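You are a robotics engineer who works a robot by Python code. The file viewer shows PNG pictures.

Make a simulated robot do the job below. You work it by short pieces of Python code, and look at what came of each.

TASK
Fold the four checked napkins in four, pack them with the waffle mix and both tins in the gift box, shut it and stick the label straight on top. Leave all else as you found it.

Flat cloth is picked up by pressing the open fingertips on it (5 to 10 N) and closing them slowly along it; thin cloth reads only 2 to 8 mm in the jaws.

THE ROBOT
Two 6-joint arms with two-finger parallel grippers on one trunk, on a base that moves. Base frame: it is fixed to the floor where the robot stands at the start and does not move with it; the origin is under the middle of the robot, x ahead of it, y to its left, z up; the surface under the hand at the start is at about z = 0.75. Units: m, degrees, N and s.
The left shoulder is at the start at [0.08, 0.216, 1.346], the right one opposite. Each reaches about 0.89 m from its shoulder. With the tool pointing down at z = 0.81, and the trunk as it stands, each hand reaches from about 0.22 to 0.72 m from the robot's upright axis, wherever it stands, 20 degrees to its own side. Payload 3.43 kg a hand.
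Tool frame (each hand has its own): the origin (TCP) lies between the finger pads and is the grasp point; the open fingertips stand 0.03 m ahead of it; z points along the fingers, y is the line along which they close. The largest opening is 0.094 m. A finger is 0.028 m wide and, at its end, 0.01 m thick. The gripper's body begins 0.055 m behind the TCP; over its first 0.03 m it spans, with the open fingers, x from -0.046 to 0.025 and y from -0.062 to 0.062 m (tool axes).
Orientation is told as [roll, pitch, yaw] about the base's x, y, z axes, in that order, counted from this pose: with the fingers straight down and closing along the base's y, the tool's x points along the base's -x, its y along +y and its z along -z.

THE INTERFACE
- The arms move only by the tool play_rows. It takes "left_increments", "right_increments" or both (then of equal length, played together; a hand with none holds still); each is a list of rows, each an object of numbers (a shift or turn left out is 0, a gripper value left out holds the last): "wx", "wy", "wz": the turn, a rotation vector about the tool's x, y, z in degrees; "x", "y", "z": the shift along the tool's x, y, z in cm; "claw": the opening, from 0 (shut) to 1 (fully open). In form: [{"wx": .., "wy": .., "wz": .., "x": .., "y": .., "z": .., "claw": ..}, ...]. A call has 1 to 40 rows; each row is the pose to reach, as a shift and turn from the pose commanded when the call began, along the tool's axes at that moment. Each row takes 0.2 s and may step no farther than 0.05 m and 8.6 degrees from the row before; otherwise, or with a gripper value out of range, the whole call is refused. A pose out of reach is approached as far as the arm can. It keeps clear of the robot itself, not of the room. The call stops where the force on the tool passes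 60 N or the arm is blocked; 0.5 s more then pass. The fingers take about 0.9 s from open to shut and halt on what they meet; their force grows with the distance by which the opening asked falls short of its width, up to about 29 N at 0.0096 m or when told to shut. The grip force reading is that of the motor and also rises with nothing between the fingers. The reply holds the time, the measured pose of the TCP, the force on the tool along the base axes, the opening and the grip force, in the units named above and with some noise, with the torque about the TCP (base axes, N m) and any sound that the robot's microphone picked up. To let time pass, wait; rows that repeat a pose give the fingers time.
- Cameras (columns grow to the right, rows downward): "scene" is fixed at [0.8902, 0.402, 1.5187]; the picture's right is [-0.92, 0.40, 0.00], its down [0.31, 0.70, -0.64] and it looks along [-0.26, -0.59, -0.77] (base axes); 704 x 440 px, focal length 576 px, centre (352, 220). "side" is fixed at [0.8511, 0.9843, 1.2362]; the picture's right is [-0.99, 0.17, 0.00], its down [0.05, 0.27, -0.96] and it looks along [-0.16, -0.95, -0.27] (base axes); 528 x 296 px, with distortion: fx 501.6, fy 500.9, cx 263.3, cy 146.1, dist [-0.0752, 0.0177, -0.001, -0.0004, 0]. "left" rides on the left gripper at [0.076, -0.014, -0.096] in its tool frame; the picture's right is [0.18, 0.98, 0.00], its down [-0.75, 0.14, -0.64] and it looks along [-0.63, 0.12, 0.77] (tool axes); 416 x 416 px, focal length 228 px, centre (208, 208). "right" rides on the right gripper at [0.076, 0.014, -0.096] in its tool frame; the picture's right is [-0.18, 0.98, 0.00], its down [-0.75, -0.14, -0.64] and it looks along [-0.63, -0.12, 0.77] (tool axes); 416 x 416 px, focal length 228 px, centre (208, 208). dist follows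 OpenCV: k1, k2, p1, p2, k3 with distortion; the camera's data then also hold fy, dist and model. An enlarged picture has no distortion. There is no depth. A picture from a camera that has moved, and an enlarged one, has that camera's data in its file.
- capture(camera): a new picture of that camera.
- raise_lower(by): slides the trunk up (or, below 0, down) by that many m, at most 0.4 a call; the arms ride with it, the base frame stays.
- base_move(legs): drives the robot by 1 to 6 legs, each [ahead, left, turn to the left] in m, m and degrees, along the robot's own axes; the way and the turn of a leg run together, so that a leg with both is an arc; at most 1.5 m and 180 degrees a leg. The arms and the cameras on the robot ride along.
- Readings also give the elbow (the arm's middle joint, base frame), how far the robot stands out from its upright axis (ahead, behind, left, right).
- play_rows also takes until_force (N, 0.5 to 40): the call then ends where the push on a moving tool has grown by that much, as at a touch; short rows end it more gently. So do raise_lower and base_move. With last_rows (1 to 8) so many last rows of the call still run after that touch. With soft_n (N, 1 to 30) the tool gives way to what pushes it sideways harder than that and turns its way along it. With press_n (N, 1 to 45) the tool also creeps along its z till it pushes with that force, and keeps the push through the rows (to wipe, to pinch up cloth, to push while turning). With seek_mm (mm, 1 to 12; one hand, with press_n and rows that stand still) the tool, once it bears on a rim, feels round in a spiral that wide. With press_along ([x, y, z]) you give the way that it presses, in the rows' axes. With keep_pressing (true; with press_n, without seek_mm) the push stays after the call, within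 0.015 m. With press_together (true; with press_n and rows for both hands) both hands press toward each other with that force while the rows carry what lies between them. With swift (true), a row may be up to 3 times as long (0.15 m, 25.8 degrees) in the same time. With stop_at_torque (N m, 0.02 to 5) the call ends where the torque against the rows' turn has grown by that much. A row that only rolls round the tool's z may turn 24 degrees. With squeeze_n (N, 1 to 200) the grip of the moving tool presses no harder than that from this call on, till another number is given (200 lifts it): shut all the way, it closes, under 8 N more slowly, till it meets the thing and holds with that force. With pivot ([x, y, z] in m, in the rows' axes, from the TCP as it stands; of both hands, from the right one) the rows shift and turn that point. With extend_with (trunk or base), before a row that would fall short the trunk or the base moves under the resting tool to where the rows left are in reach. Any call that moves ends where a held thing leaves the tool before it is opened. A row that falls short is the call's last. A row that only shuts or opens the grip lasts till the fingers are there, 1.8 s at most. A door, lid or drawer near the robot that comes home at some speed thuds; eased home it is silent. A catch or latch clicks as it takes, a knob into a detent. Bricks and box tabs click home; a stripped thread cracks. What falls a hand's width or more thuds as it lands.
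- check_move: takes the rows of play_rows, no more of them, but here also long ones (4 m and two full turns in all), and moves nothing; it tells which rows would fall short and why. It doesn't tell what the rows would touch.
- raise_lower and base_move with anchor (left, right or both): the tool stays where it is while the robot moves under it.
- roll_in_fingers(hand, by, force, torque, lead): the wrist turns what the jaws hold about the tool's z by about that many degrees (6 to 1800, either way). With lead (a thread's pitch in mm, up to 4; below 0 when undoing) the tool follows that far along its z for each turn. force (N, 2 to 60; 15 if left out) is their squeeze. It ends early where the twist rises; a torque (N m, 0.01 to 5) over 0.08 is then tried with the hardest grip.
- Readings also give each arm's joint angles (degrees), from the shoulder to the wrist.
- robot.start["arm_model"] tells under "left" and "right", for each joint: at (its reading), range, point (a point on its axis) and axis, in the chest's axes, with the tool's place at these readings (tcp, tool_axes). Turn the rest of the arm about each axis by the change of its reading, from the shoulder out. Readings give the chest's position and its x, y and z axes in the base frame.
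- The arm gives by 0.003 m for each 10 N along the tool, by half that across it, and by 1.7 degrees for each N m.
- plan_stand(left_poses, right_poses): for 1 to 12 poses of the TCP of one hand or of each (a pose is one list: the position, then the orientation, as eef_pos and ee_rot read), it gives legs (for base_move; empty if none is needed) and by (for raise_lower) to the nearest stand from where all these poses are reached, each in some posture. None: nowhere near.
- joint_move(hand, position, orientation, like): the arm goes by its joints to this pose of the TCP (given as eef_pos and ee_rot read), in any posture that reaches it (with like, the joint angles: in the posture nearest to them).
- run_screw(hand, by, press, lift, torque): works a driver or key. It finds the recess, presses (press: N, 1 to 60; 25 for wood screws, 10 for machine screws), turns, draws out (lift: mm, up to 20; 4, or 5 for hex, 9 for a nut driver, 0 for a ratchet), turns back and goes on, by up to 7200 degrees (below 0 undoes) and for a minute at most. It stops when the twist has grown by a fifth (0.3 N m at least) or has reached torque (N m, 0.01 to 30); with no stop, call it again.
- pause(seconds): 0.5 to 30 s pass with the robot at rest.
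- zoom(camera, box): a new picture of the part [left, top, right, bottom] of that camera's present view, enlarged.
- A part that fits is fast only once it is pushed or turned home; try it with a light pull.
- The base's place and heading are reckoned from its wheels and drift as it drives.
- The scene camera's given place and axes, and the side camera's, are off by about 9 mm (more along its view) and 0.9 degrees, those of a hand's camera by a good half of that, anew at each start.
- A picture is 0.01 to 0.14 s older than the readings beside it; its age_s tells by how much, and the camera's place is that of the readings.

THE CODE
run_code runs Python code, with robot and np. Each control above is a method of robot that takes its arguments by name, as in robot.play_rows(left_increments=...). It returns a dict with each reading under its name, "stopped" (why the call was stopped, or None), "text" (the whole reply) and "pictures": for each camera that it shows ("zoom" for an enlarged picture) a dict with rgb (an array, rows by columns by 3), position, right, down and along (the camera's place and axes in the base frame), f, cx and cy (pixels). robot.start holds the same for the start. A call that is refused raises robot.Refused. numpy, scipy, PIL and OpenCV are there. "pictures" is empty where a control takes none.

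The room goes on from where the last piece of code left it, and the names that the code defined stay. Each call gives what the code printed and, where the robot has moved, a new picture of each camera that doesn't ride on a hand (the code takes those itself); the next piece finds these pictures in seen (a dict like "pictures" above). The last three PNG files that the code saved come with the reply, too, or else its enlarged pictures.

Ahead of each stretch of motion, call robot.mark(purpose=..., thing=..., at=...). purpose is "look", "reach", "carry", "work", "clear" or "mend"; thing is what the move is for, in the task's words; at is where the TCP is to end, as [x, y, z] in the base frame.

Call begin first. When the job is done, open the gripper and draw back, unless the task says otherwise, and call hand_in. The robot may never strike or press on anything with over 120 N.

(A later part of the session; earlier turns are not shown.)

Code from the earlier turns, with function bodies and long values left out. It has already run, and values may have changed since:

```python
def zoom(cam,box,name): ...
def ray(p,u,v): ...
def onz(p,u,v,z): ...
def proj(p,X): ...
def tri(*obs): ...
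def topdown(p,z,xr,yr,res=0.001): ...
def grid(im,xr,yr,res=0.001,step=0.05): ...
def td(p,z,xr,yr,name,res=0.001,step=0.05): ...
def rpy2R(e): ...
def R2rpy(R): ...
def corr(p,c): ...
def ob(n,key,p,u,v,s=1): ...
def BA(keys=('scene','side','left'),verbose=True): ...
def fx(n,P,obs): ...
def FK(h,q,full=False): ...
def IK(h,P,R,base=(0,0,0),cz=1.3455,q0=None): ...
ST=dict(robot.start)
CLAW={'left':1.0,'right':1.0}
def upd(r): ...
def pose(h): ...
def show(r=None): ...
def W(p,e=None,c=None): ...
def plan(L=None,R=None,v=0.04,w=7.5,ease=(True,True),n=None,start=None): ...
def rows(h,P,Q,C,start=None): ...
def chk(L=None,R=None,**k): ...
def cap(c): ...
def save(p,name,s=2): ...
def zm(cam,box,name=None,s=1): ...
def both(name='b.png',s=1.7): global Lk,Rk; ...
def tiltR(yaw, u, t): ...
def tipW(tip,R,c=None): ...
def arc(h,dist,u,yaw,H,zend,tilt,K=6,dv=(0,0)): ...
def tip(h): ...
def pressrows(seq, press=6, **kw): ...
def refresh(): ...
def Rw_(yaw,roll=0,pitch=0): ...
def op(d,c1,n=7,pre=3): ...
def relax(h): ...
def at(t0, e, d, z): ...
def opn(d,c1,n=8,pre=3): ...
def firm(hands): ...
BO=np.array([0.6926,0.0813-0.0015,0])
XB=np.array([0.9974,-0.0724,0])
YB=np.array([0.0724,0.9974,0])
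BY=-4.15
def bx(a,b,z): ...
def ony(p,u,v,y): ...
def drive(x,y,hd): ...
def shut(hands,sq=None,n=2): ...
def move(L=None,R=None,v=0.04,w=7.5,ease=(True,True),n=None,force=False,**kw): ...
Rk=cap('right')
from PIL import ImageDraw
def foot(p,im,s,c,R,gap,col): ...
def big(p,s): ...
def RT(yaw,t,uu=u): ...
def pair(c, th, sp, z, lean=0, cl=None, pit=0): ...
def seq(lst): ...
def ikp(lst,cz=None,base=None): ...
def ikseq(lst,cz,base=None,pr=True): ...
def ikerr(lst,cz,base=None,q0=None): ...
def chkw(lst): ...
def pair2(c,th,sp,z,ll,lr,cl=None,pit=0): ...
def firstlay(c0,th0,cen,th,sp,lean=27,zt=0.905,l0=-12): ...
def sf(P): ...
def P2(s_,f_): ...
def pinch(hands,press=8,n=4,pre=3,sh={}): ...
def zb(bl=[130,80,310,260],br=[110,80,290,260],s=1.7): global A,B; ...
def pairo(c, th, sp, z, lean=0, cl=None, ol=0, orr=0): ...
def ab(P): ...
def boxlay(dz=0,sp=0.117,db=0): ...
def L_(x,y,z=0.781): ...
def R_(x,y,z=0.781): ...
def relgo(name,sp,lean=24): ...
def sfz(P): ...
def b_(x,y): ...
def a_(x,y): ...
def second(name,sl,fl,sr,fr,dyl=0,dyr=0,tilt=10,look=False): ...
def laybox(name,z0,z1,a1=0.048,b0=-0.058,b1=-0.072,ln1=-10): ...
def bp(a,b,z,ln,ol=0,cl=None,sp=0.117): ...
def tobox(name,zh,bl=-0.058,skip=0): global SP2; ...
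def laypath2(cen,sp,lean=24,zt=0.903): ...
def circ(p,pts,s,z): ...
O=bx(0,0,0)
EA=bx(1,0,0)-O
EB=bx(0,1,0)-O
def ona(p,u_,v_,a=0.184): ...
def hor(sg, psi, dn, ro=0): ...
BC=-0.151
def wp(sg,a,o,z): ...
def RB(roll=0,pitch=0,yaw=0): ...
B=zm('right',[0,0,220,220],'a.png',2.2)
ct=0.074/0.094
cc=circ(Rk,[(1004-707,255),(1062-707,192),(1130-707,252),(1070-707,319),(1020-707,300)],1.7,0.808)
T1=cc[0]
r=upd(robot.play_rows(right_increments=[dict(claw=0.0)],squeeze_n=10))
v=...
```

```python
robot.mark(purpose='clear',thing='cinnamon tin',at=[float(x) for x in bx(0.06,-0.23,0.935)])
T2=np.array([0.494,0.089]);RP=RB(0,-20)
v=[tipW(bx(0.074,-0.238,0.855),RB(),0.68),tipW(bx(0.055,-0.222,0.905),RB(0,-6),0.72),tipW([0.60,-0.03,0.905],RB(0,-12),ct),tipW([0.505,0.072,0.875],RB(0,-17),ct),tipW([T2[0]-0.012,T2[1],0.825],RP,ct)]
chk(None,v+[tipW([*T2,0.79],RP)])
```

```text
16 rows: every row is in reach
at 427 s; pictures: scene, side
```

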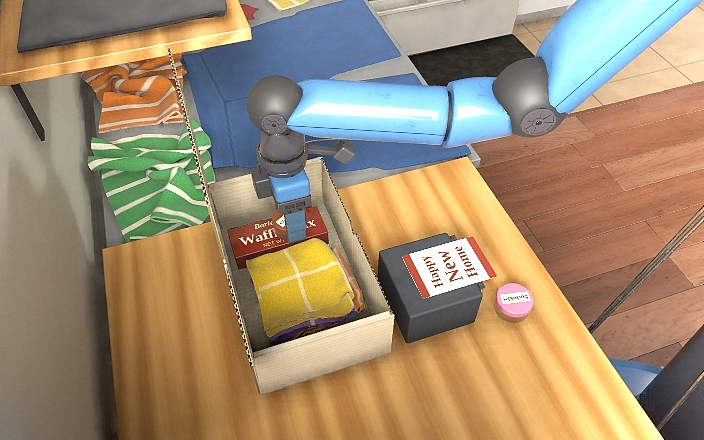

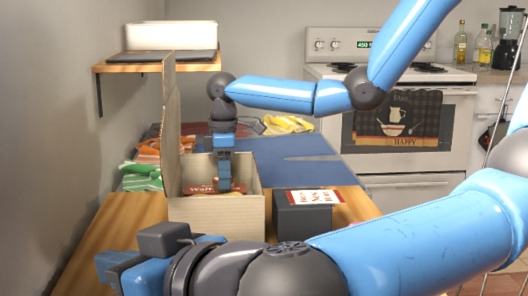

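```python
r=upd(robot.play_rows(right_increments=[dict(claw=0.064/0.094)],squeeze_n=200));CLAW['right']=0.064/0.094
v[3]=tipW([0.497,0.075,0.88],RB(0,-17),ct)
robot.mark(purpose='reach',thing='sprinkles tin',at=[0.484,0.089,0.818])
move(R=v,v=[0.03,0.035,0.045,0.04,0.03],w=7)
both()
C=zm('scene',[200,140,400,340],'c.png',1.6)
```

```text
t 431.1 stopped: None base [0.2239, 0.2595, -3.7] chest 1.3855
  left [0.9101, 0.5404, 1.0009] [1.1, -76.3, -50.5] F [-3.5, -4.1, -0.2] open 0.0 gf 22.3
  right [0.4716, 0.0904, 0.8551] [0.3, -19.9, -4.6] F [1.3, -0.7, 1.1] open 0.0744 gf 0.1
  > right joints allow a turn about the tool's z of: [140.0, -200.0]
at 431 s; pictures: scene, side, b.png, c.png
```

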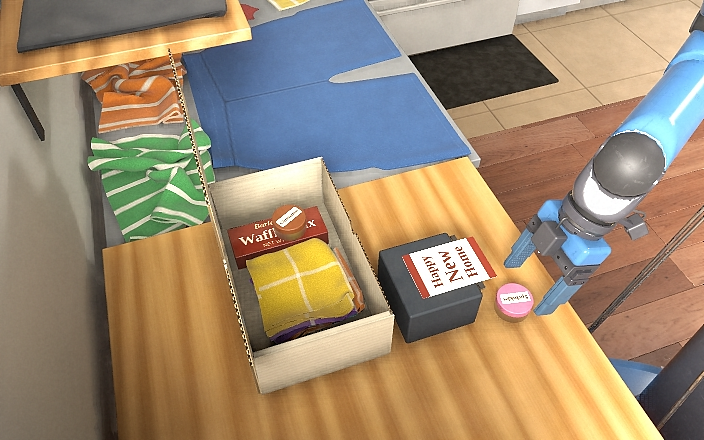

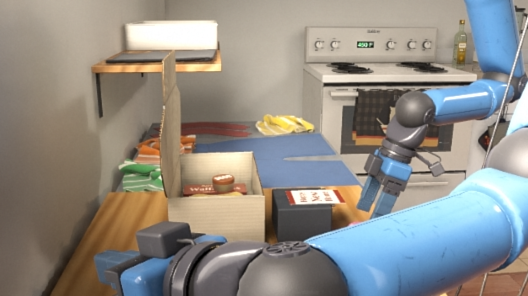

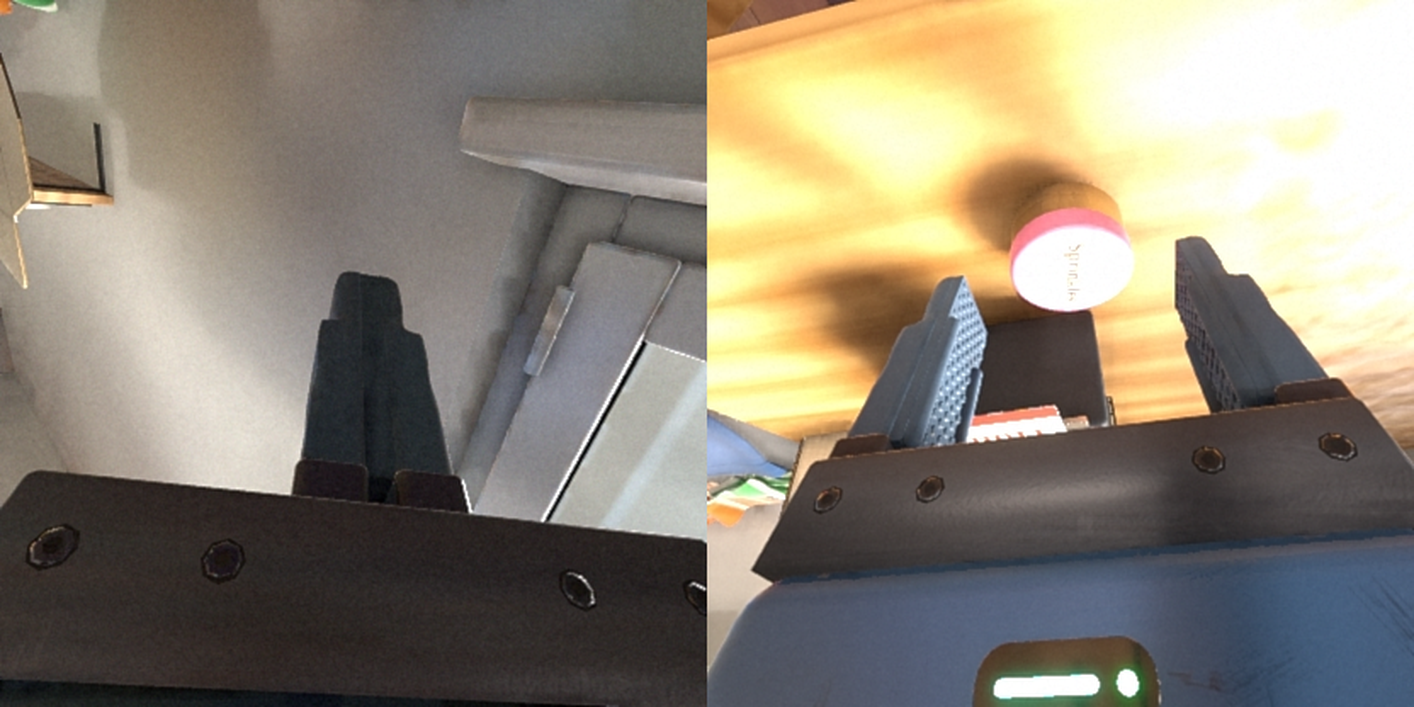

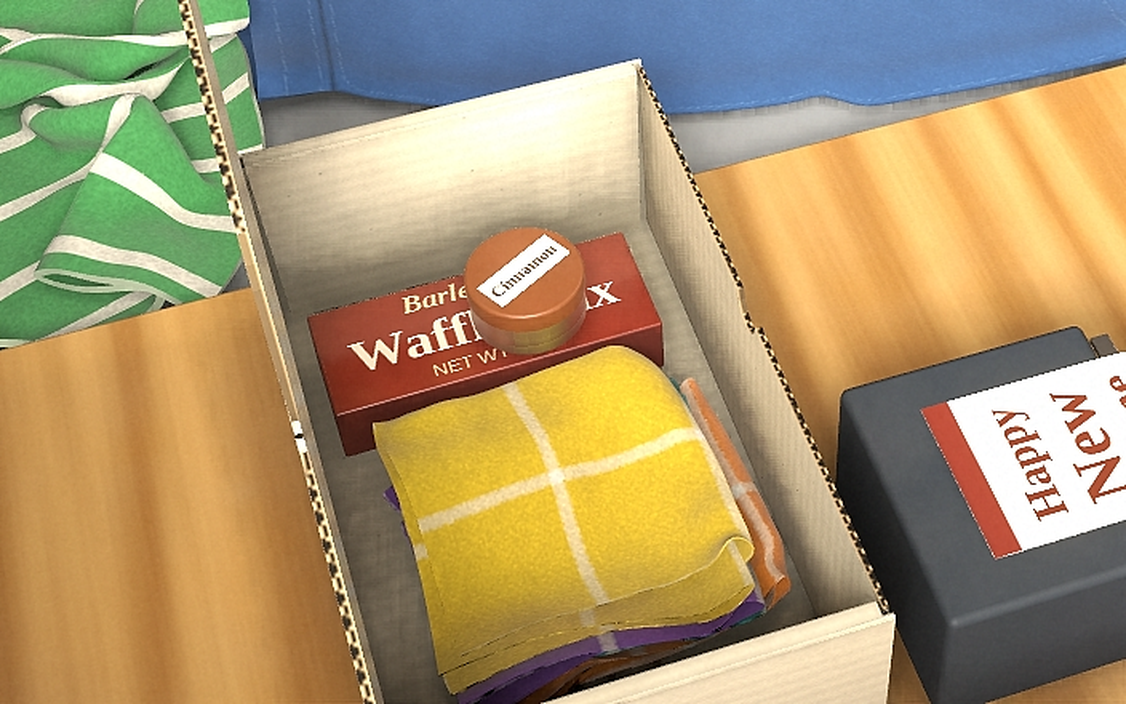

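```python
C2=zm('scene',[480,275,550,325],'c.png',1.4)
for z in(0.804,0.808): print(z,circ(Rk,[(1012-707,270),(1070-707,223),(1133-707,262),(1075-707,311),(1030-707,300)],1.7,z),circ(Rk,[(1022-707,205),(1045-707,187),(1070-707,181),(1100-707,187),(1120-707,208)],1.7,0.78))
X=tri((Rk,(1072-707)/1.7,270/1.7),(cap('scene'),514.5,297.5));print(X)
cin=circ(C,[(465,280),(520,226),(585,272),(530,318)],1.6,0.842);print(cin,ab([*cin[0],0.842]))
print([ab(onz(C,x/1.6,y/1.6,0.814)) for x,y in((308,314),(622,233),(663,322),(338,415))])
```

```text
0.804 (array([0.4968, 0.0884]), np.float64(0.0531)) (array([0.4938, 0.0891]), np.float64(0.0492))
0.808 (array([0.4924, 0.089 ]), np.float64(0.0513)) (array([0.4938, 0.0891]), np.float64(0.0492))
(array([0.4938, 0.0875, 0.8054]), [0.0011, 0.0011])
(array([ 0.7512, -0.1602]), np.float64(0.0534)) (0.0758, -0.2351, 0.842)
[(0.1706, -0.2669, 0.814), (0.0229, -0.2668, 0.814), (0.0212, -0.2095, 0.814), (0.1696, -0.2066, 0.814)]
at 431 s; pictures: c.png
```

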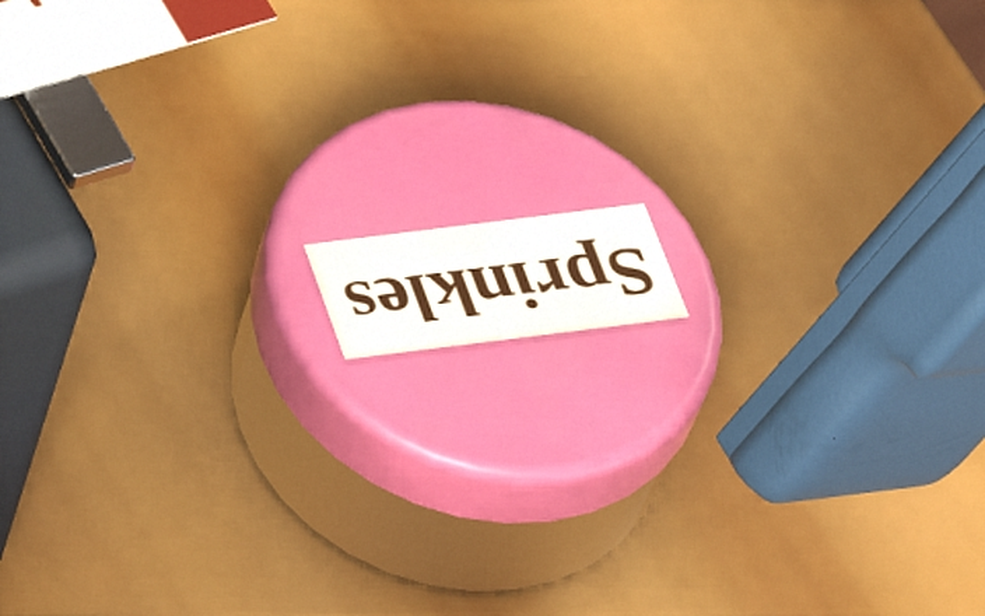

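```python
G=np.array([0.498,0.0885,0.790])
move(R=[tipW(G,RP,ct)],v=0.02,quiet=True)
r=upd(robot.play_rows(right_increments=[dict(claw=0.0)],squeeze_n=10));CLAW['right']=0.0;show(r)
v=[tipW(G+[-0.008,0,0.03],RP),tipW([0.488,0.083,0.875],RB(0,-16)),tipW([0.58,-0.02,0.912],RB(0,-16)),tipW(bx(0.06,-0.21,0.915),RP),tipW(bx(0.132,-0.237,0.888),RP),tipW(bx(0.140,-0.237,0.855),RP),tipW(bx(0.140,-0.237,0.8248),RP)]
chk(None,v)
if ST['right_opening']>0.045:
    robot.mark(purpose='carry',thing='sprinkles tin',at=[float(x) for x in v[-1][0]])
    move(R=v,v=[0.025,0.03,0.04,0.04,0.035,0.025,0.02],w=7)
both()
C=zm('scene',[200,140,400,340],'c.png',1.6)
```

```text
t 434.5 stopped: None base [0.2238, 0.2595, -3.7] chest 1.3855
  left [0.9099, 0.5404, 1.001] [1.1, -76.3, -50.5] F [-3.5, -4.0, -0.1] open 0.0 gf 22.9
  right [0.4883, 0.0892, 0.818] [-0.2, -20.0, -3.9] F [0.1, 0.7, 2.2] open 0.0526 gf 8.5
  > right joints allow a turn about the tool's z of: [140.0, -200.0]
16 rows: every row is in reach
t 438.8 stopped: None base [0.2238, 0.2595, -3.7] chest 1.3856
  left [0.91, 0.5405, 1.001] [1.1, -76.3, -50.5] F [-4.2, -2.7, 1.7] open 0.0 gf 22.5
  right [0.8044, -0.1663, 0.853] [0.2, -20.1, -4.3] F [0.4, -0.2, 3.6] open 0.0526 gf 8.6
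  > right joints allow a turn about the tool's z of: [190.0, -150.0]
at 439 s; pictures: scene, side, b.png, c.png
```

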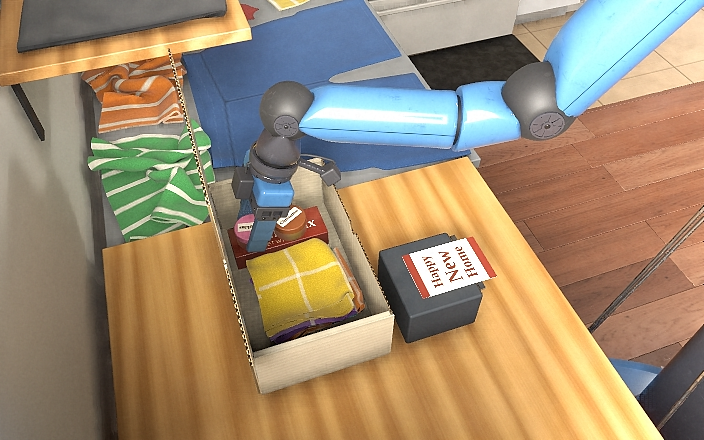

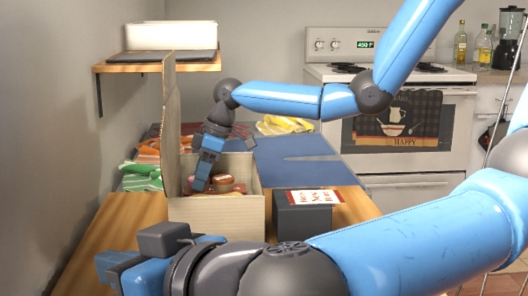

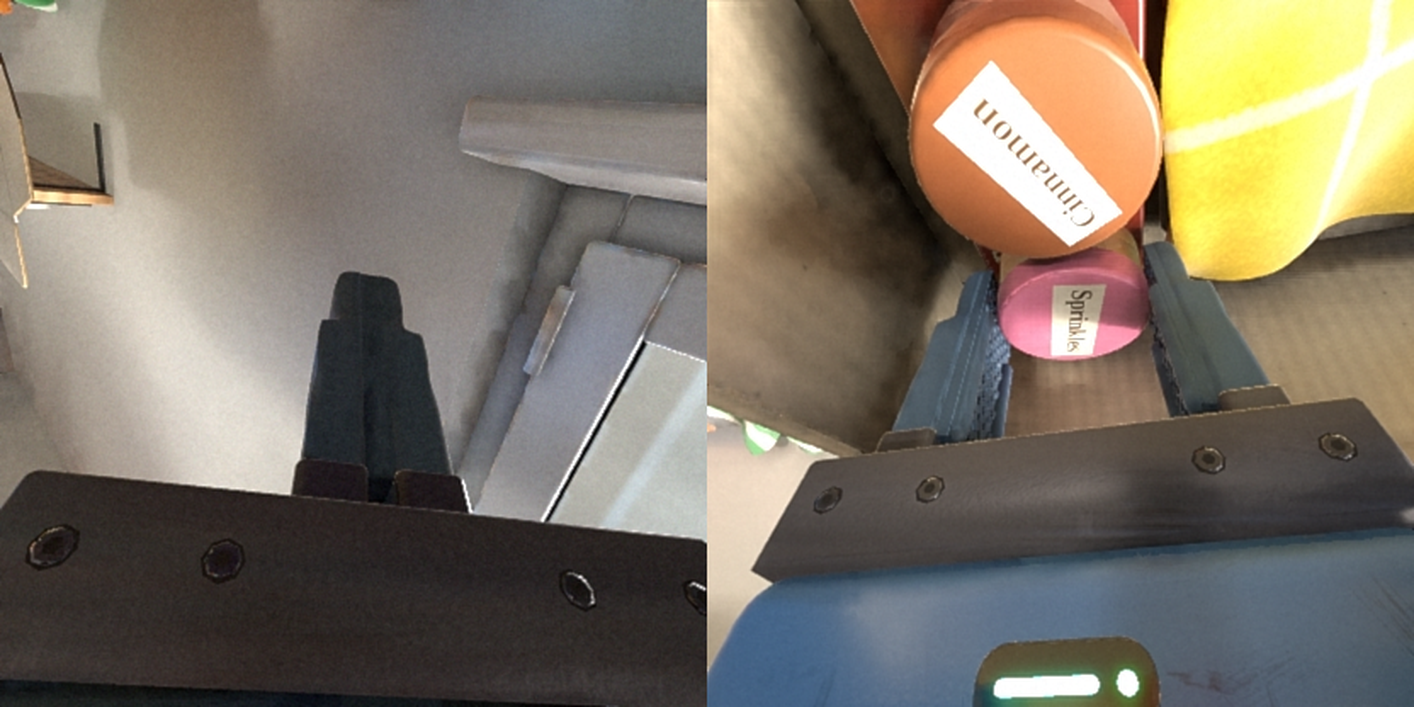

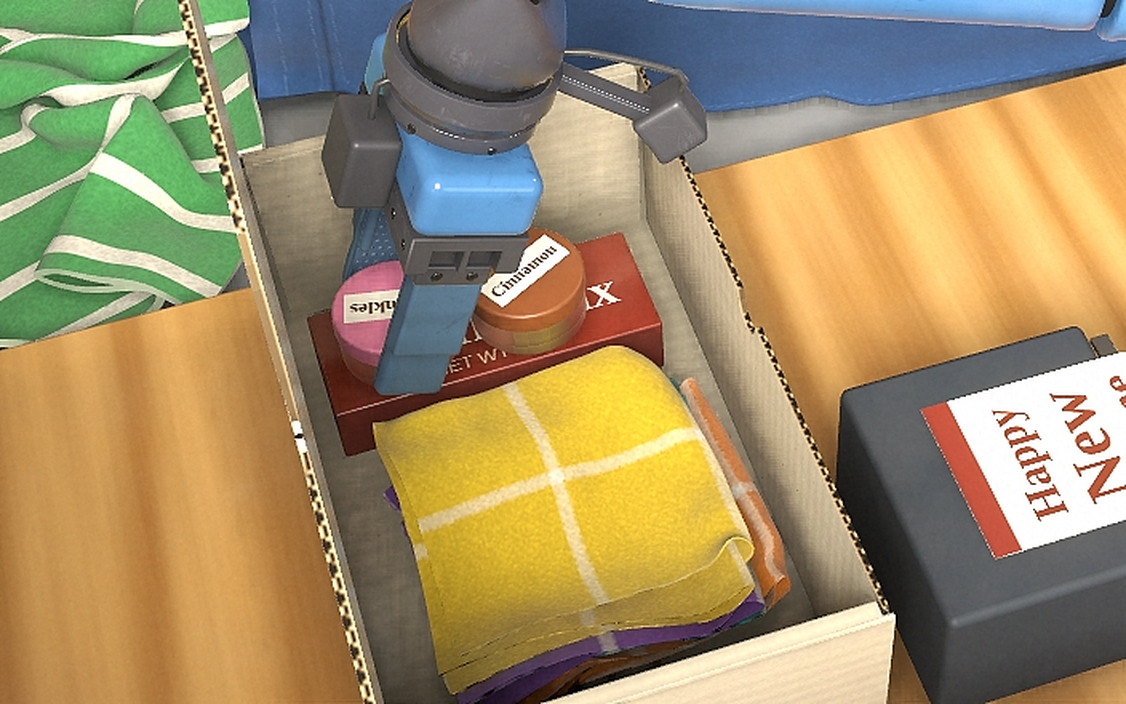

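```python
BS2=(0.13,-0.03,-4.0)
robot.mark(purpose='clear',thing='sprinkles tin',at=[float(x) for x in bx(0.09,-0.135,1.0)])
v=[tipW(bx(0.131,-0.237,0.86),RP,0.68),tipW(bx(0.112,-0.225,0.915),RB(0,-26),0.55),tipW(bx(0.10,-0.185,0.97),hor(-1,18,42,90),0.25),tipW(bx(0.10,-0.135,1.0),hor(-1,45,12,90),0.03)]
chk(None,v)
r=upd(robot.play_rows(right_increments=[dict(claw=0.064/0.094)],squeeze_n=200));CLAW['right']=0.064/0.094
move(R=v,v=[0.028,0.035,0.04,0.04],w=8,quiet=True)
C=zm('scene',[200,140,400,400],'c.png',1.6)
robot.mark(purpose='reach',thing='gift box lid',at=[float(x) for x in bx(0.11,0.18,1.0)])
drive(*BS2)
both()
```

```text
15 rows: every row is in reach
t 445.5 stopped: None base [0.125, -0.0411, -4.7] chest 1.3855
  left [0.8162, 0.2309, 1.0014] [1.3, -76.2, -51.3] F [-3.9, -3.7, 0.9] open 0.0 gf 23.1
  right [0.659, -0.3889, 1.0063] [-0.5, -78.0, 40.5] F [2.3, 2.7, 1.8] open 0.0029 gf 0.1
at 446 s; pictures: scene, side, c.png, b.png
```

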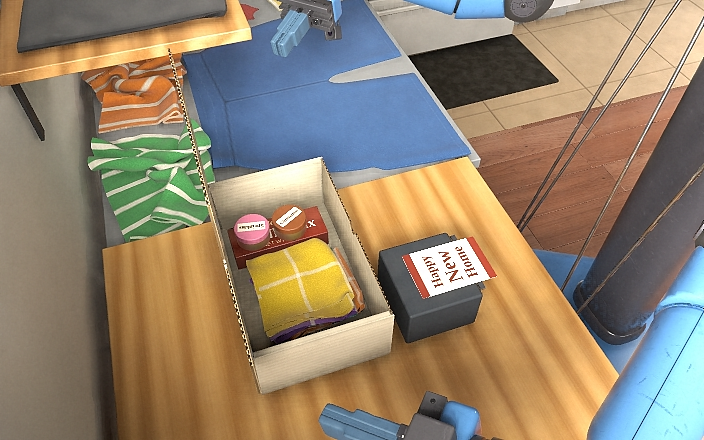

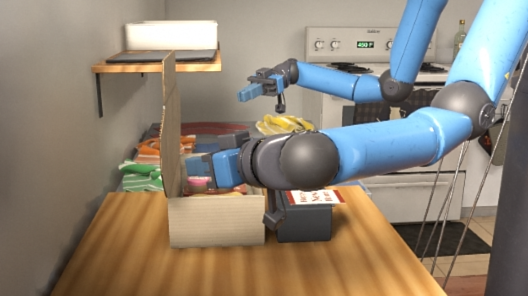

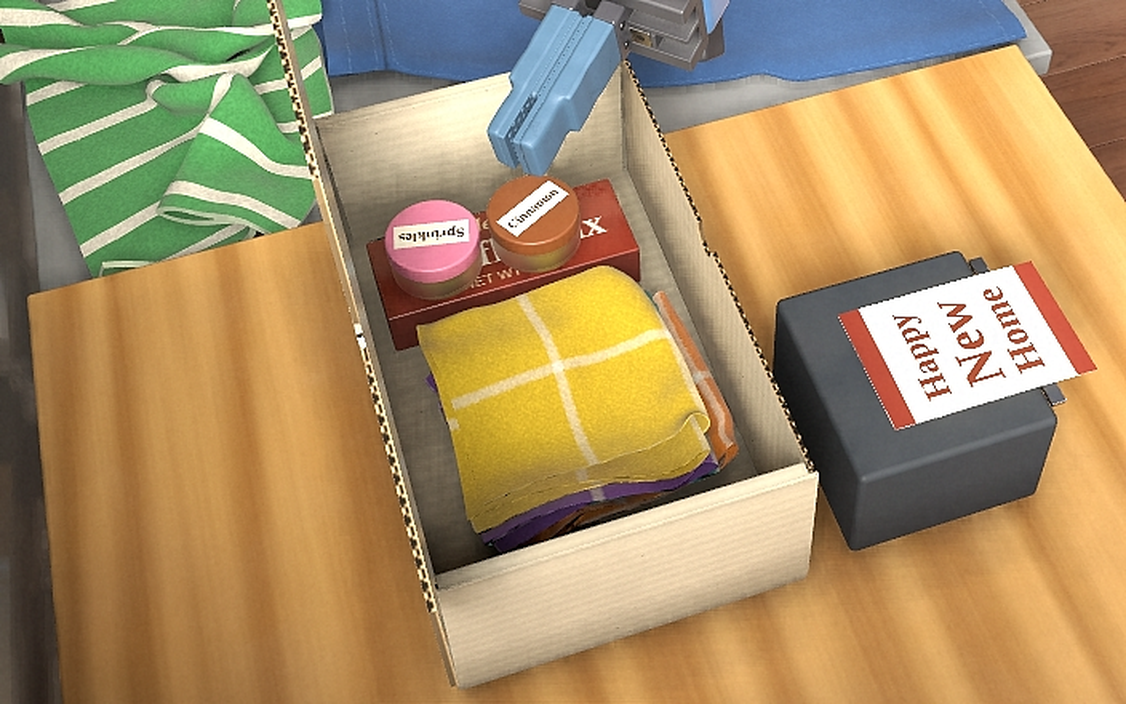

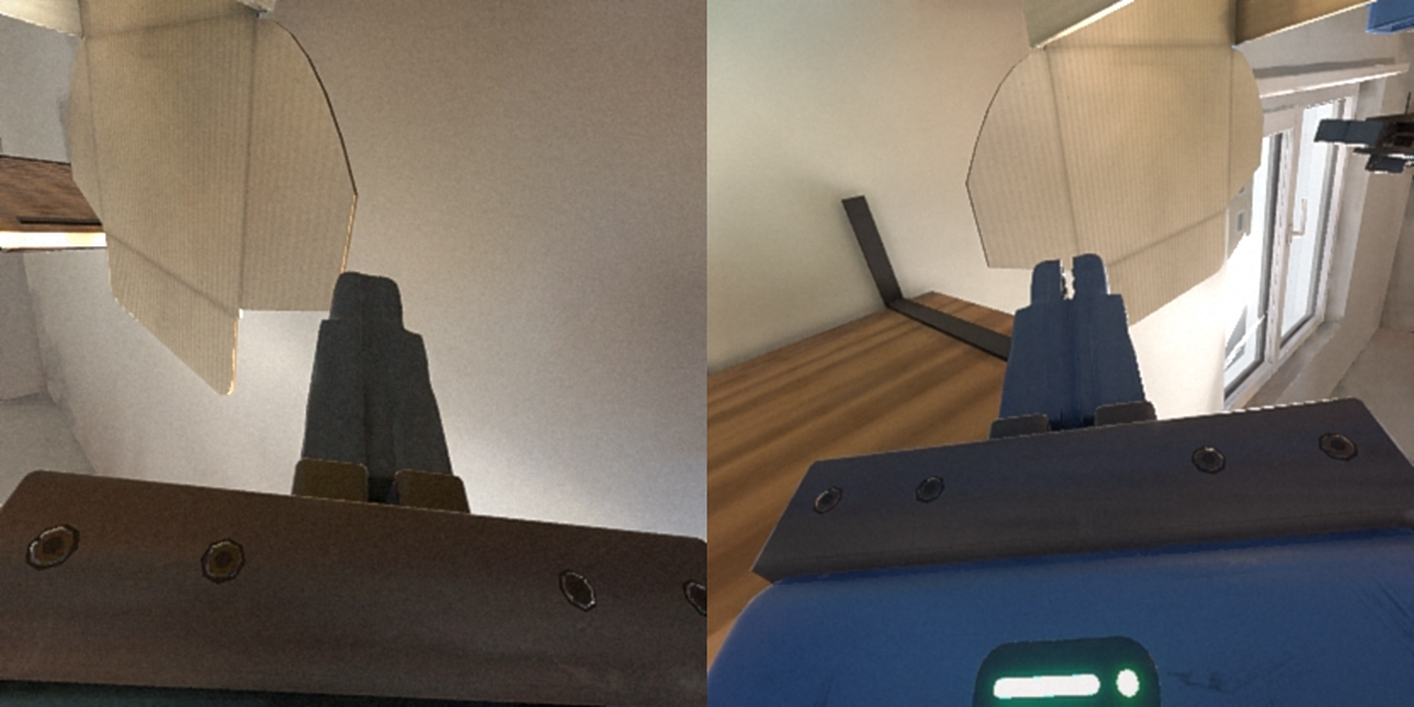

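```python
A=zm('left',[0,0,240,240],'a.png',2.3);B=zm('right',[130,0,350,220],'b.png',2.3)
def mark_pts(p,s,name,pts):
    im=big(p,s);d=ImageDraw.Draw(im)
    for q in pts:
        x,y=np.array(proj(p,q))*s;d.ellipse([x-4,y-4,x+4,y+4],outline='red')
    im.save(name)
MP=[bx(0.183,b,z) for b,z in((0.086,0.9626),(0.085,1.023),(-0.388,0.9626),(-0.388,1.023),(-0.012,1.062),(-0.29,1.062),(-0.012,0.886),(-0.29,0.886))]
mark_pts(A,2.3,'a.png',MP);mark_pts(B,2.3,'b.png',MP)
```

```text
at 446 s; pictures: a.png, b.png
```

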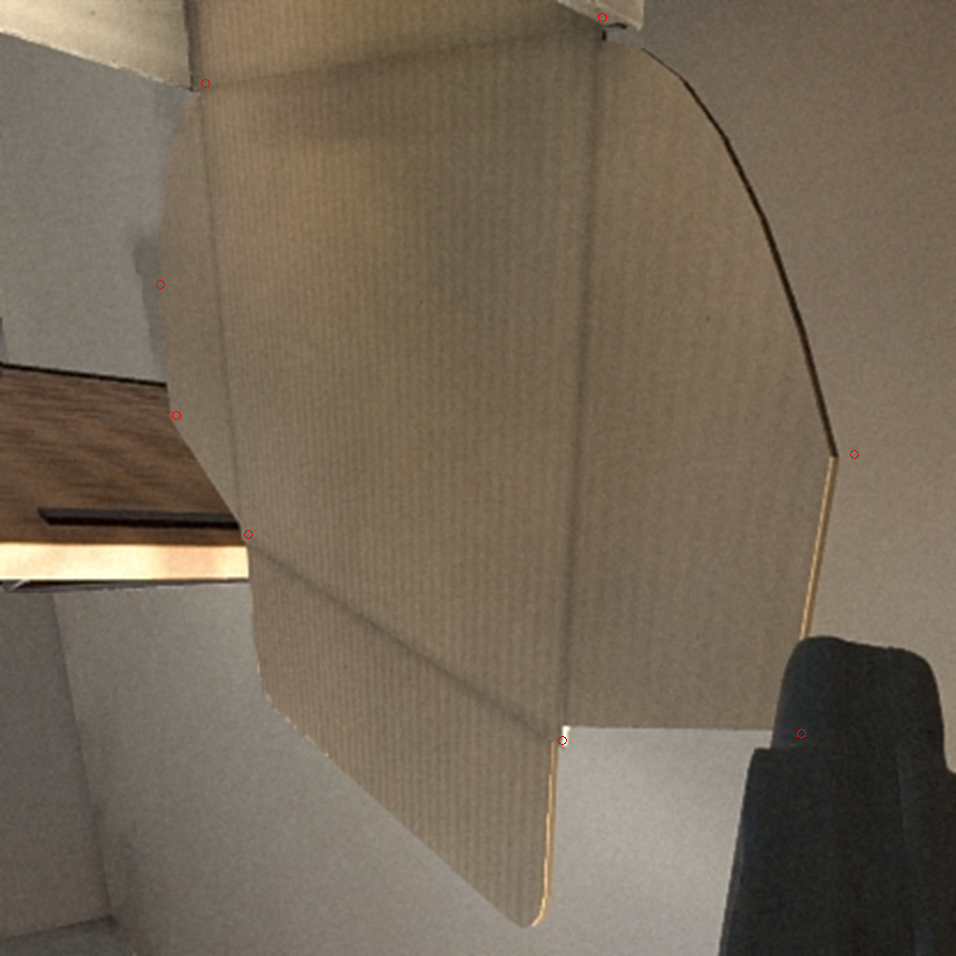

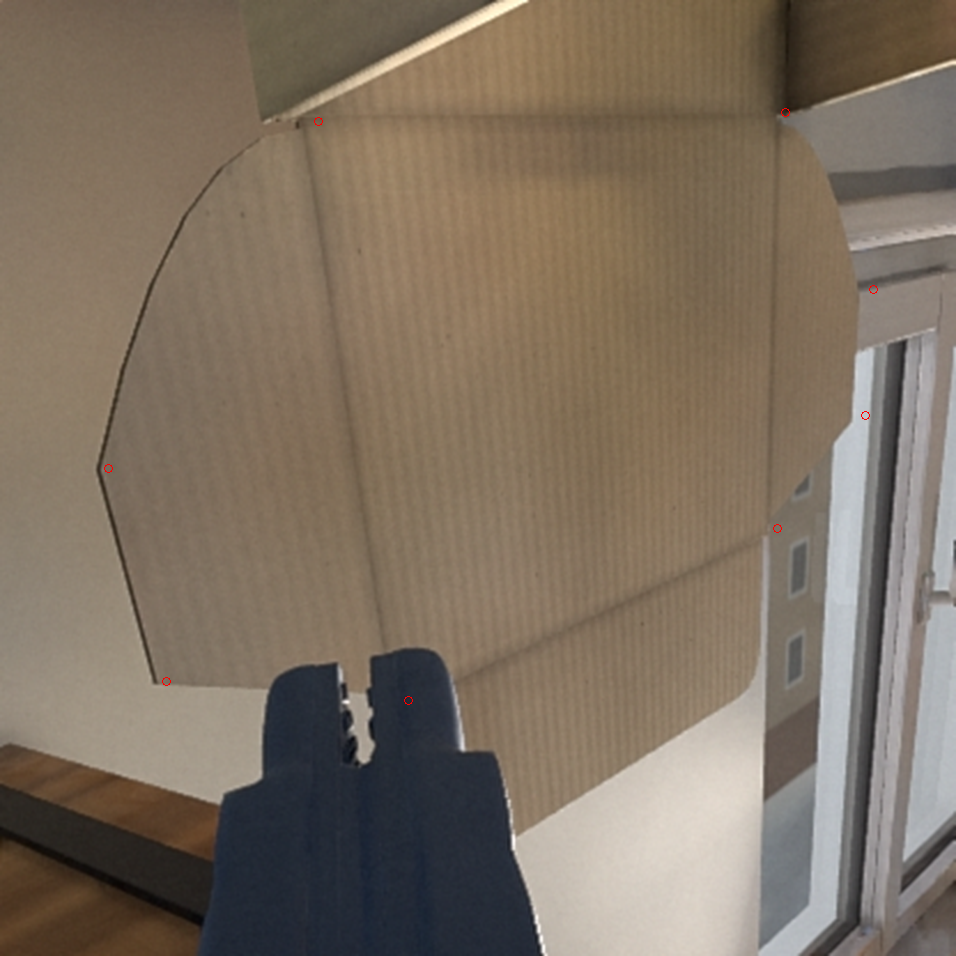

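```python
for nm,a1,b1 in(('Lwing low',(833,457),(858,292)),('Rwing up',(173,420),(157,684)),('Rwing low',(158,290),(99,470)),('L crease top',(558,740),(766,534)),('hinge L',(601,27),(778,117)),('hinge R',(203,88),(305,117))):
    X=tri((A,a1[0]/2.3,a1[1]/2.3),(B,b1[0]/2.3,b1[1]/2.3));print(nm,ab(X[0]),X[1])
print(ab(tip('left')),ab(tip('right')))
```

```text
Lwing low (0.1868, 0.0769, 0.9632) [0.0011, 0.0011]
Rwing up (0.1825, -0.3913, 1.0242) [0.0014, 0.0014]
Rwing low (0.1825, -0.3913, 0.9639) [0.0014, 0.0014]
L crease top (0.1856, -0.0182, 1.0639) [0.0008, 0.0008]
hinge L (0.1849, -0.0151, 0.887) [0.0001, 0.0001]
hinge R (0.1831, -0.2953, 0.8861) [0.0011, 0.0011]
(0.1326, 0.1388, 0.9942) (0.0215, -0.4495, 1.0001)
at 446 s; pictures: none, as the robot has not moved
```

```python
show()
```

```text
t 445.5 stopped: None base [0.125, -0.0411, -4.7] chest 1.3855
  left [0.8162, 0.2309, 1.0014] [1.3, -76.2, -51.3] F [-3.9, -3.7, 0.9] open 0.0 gf 23.1
  right [0.659, -0.3889, 1.0063] [-0.5, -78.0, 40.5] F [2.3, 2.7, 1.8] open 0.0029 gf 0.1
at 446 s; pictures: none, as the robot has not moved
```

```python
both('b.png')
S=zm('scene',[150,120,560,376],'s.png',1.6)
D=zm('side',[170,20,420,260],'d.png',1.6)
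print(BO,XB,YB,O,EA,EB,BY,BC)
```

```text
[0.6926 0.0798 0.    ] [ 0.9974 -0.0724  0.    ] [0.0724 0.9974 0.    ] [0.6926 0.0798 0.    ] [ 0.9974 -0.0724  0.    ] [0.0724 0.9974 0.    ] -4.15 -0.151
at 446 s; pictures: b.png, s.png, d.png
```

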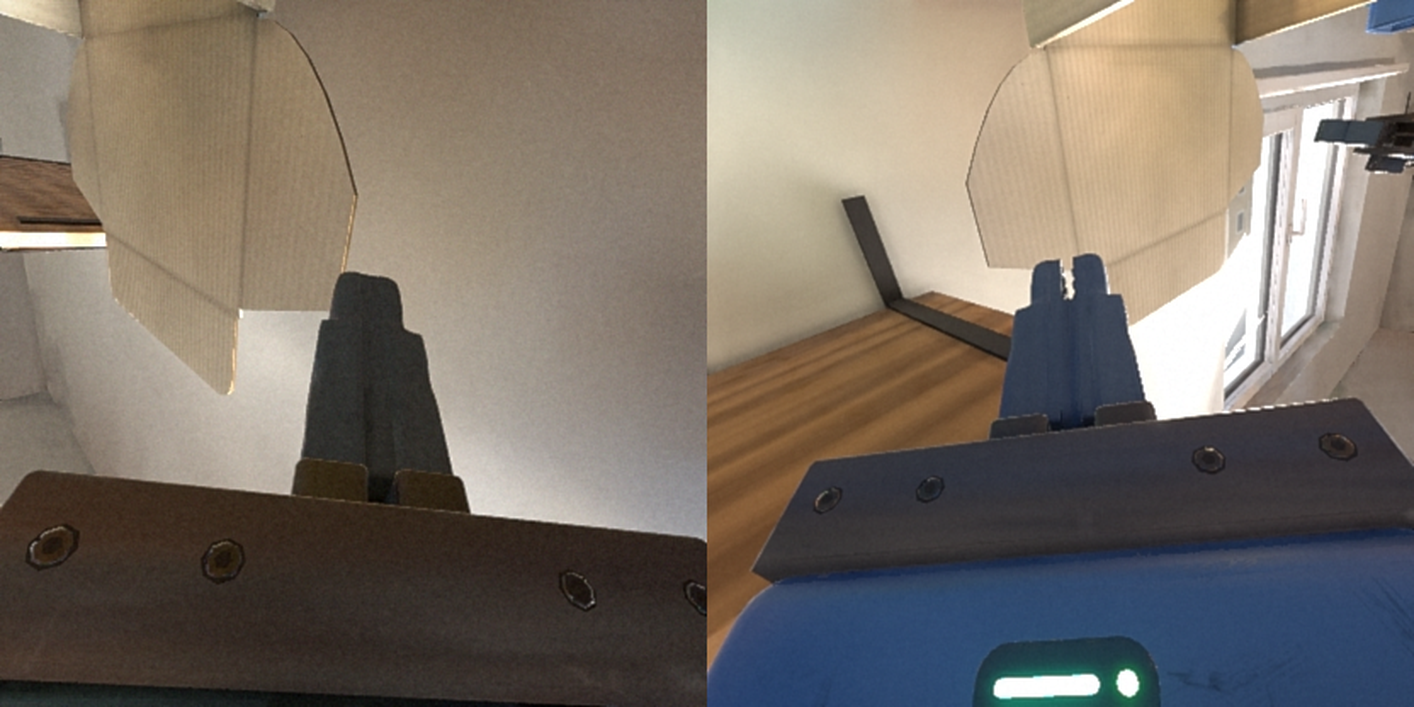

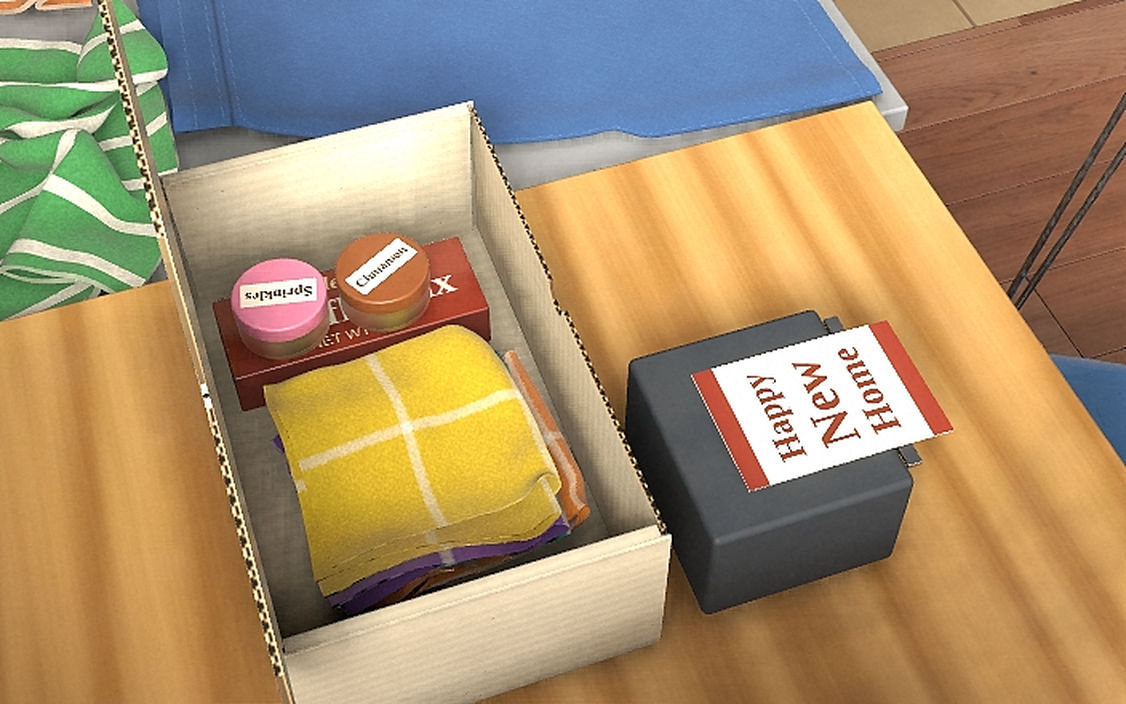

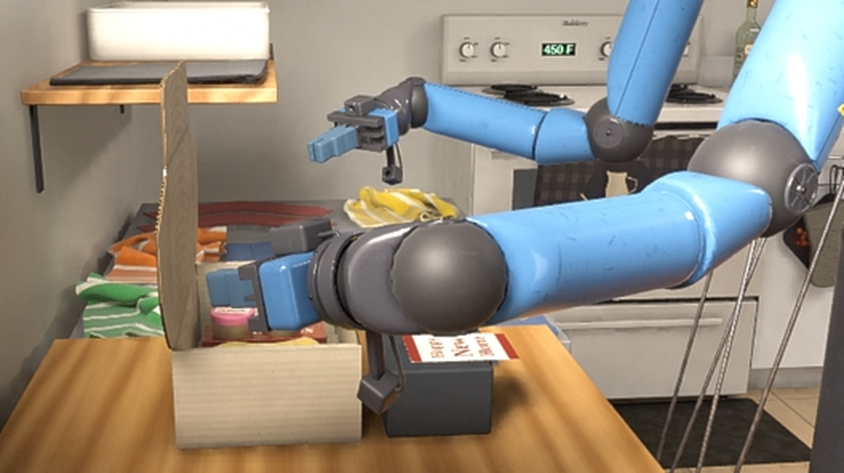

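```python
Hc=bx(0.184,-0.1555,0);BO_old,XB_old,YB_old,BY_old=BO.copy(),XB.copy(),YB.copy(),BY
BY=-4.55;XB=np.array([np.cos(np.radians(BY)),np.sin(np.radians(BY)),0]);YB=np.array([-XB[1],XB[0],0])
BO=Hc-0.184*XB+0.151*YB;O=BO.copy();EA=XB.copy();EB=YB.copy()
def old2new(P):
    P=np.array(P,float);d=P-BO_old;return BO+XB*(d@XB_old)+YB*(d@YB_old)+np.array([0,0,P[2]])
print(BO,ab(tip('left')),ab(tip('right')))
def wingT(sg,th,psi=45,z=0.975,d=0.02,clr=0.0,r=0.096):
    t,p=np.radians(th),np.radians(psi);e=np.array([-np.sin(t),np.cos(t)]);n=np.array([np.cos(t),np.sin(t)])
    f=np.array([np.cos(p),-np.sin(p)]);s=np.array([-np.sin(p),-np.cos(p)])
    if th<90-psi: T=r*e+d*f-0.01*s
    else: T=(r-d)*e-0.01*s
    T=T+(0.0015+clr)*n
    return wp(sg,0.184+T[0],T[1],z)
for th in (0,20,45,70,90,120): print(th,ab(wingT(1,th)))
pathL=[tipW(wp(1,0.185,0.135,0.982),hor(1,45,10,90),0),tipW(wingT(1,0,clr=0.005)+0.008*EB,hor(1,45,8,90),0)]+[tipW(wingT(1,th),hor(1,45,8+th/10,90),0) for th in (0,15,30,45,60,75,90,105,120)]
print(ikerr([[w,None] for w in pathL],1.3855))
print(chkw([[w,None] for w in pathL]))
```

```text
[0.6934 0.0765 0.    ] (0.1306, 0.1429, 0.9942) (0.0235, -0.4461, 1.0001)
0 (0.2067, 0.0759, 0.975)
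20 (0.1738, 0.0707, 0.975)
45 (0.1384, 0.0489, 0.975)
70 (0.1202, 0.0215, 0.975)
90 (0.1151, -0.0044, 0.975)
120 (0.1245, -0.0426, 0.975)
[[(43, -68, -97, 0.0)], [(30, -64, -105, 0.0)], [(36, -63, -102, 0.0)], [(51, -64, -94, 0.0)], [(61, -65, -88, 0.0)], [(70, -65, -83, 0.0)], [(75, -64, -79, 0.0)], [(79, -63, -76, 0.0)], [(82, -62, -72, 0.0)], [(83, -60, -69, 0.0)], [(83, -59, -66, 0.0)]]
every row is in reach
at 446 s; pictures: scene, side
```

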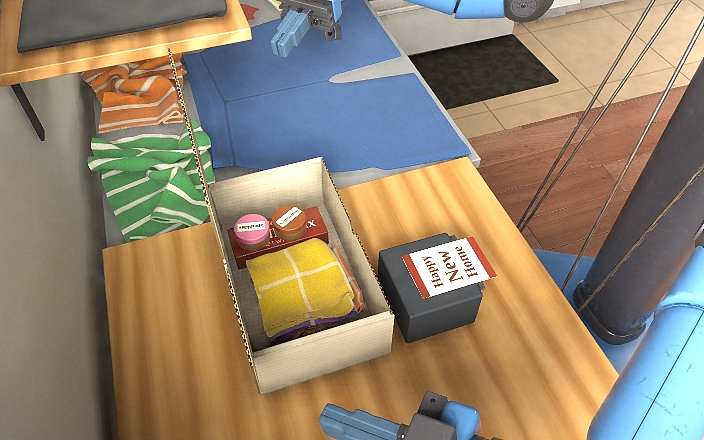

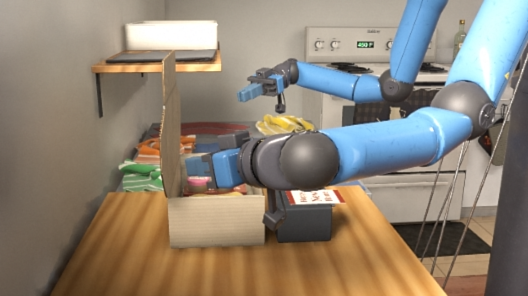

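```python
S0=cap('scene');D0=cap('side')
robot.mark(purpose='work',thing='gift box: left wing of the lid',at=[float(x) for x in wingT(1,50)])
pathL=[tipW(wp(1,0.188,0.130,0.982),hor(1,45,10,90),0),tipW(wingT(1,0,clr=0.004)+0.006*EB,hor(1,45,8,90),0)]+[tipW(wingT(1,th),hor(1,45,8+th/10,90),0) for th in (8,20,35,50)]
r=move(L=pathL,v=[0.03,0.018,0.012,0.014,0.016,0.016],hold=0)
print(ab(tip('left')))
both('b.png')
S=zm('scene',[130,130,450,440],'s.png',1.4)
```

```text
t 448.4 stopped: None base [0.1251, -0.041, -4.7] chest 1.3855
  left [0.8109, 0.1336, 0.9807] [-0.1, -77.1, -49.4] F [-2.3, -0.7, 0.7] open 0.0 gf 22.8
  right [0.6595, -0.3876, 1.0066] [-0.7, -78.0, 40.8] F [2.1, 1.8, 1.8] open 0.0029 gf 0.1
  > left joints allow a turn about the tool's z of: [90.0, -250.0]
(0.1333, 0.0456, 0.974)
at 448 s; pictures: scene, side, b.png, s.png
```

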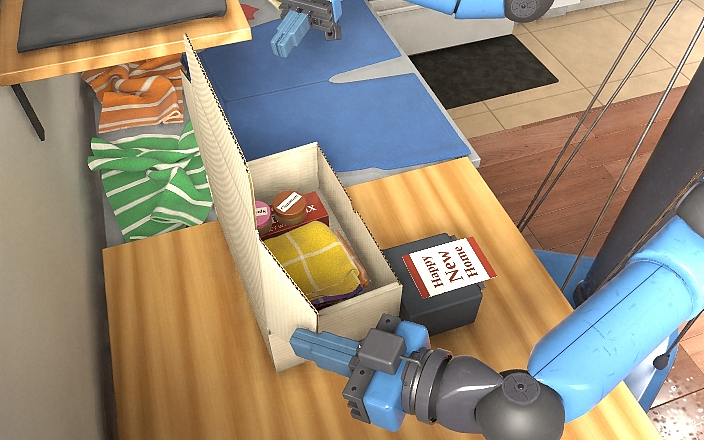

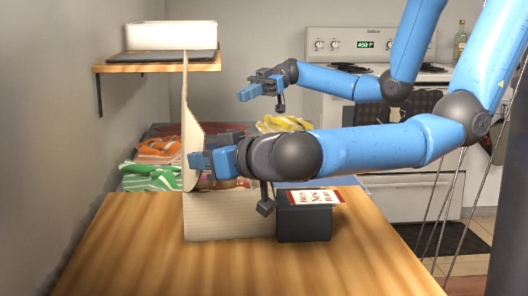

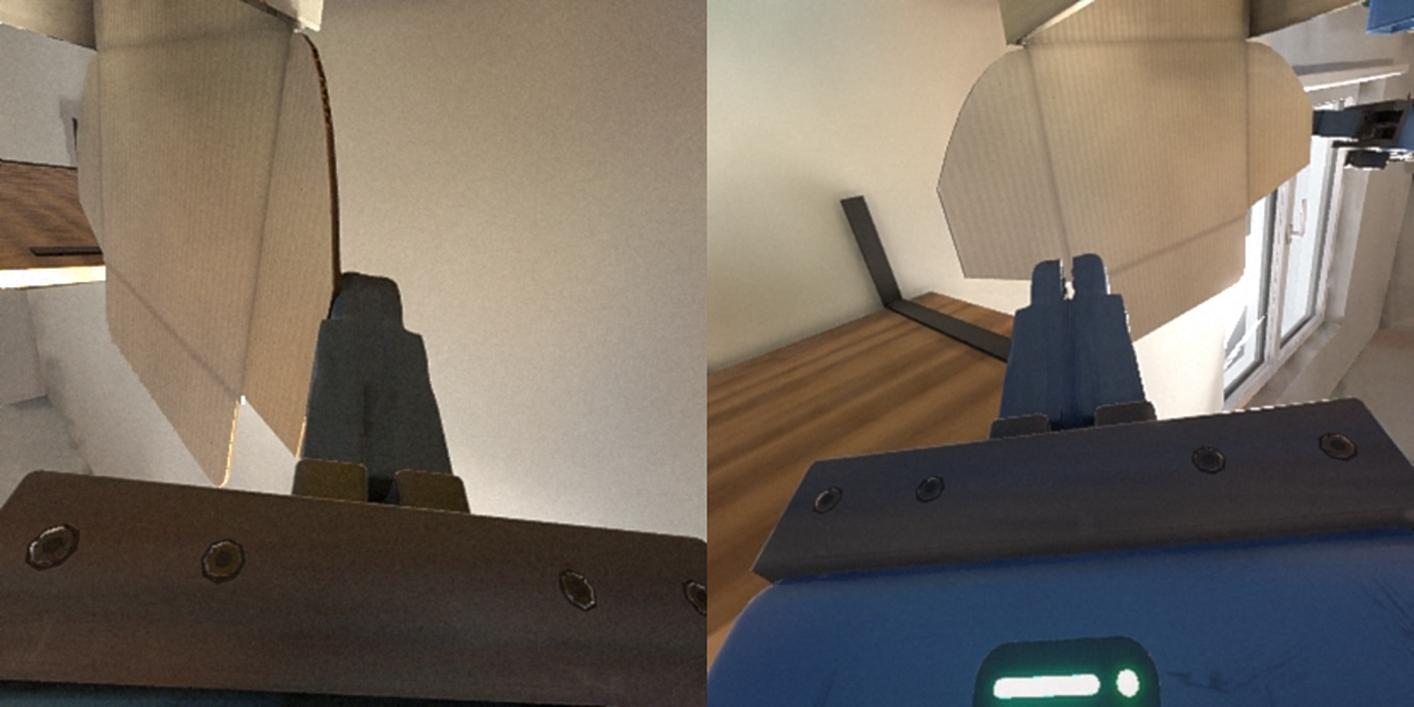

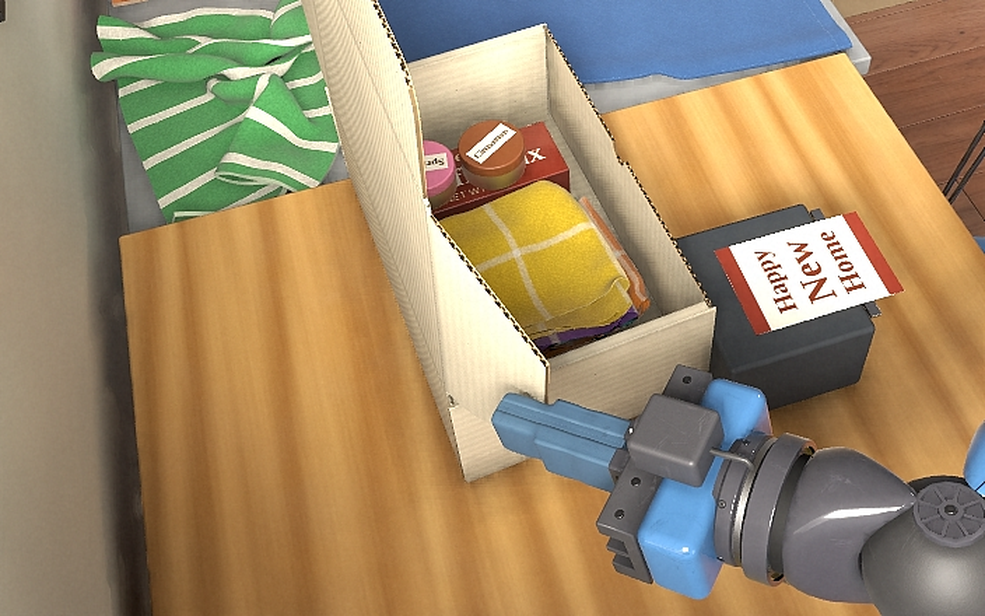

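```python
S1=zm('scene',[230,110,430,310],'s.png',1.6)
S2=zm('scene',[230,230,430,430],'s2.png',1.6)
D1=zm('side',[150,30,350,250],'d.png',1.8)
print(S1['rgb'].shape,D1['rgb'].shape)
```

```text
(440, 704, 3) (296, 528, 3)
at 448 s; pictures: s.png, s2.png, d.png
```

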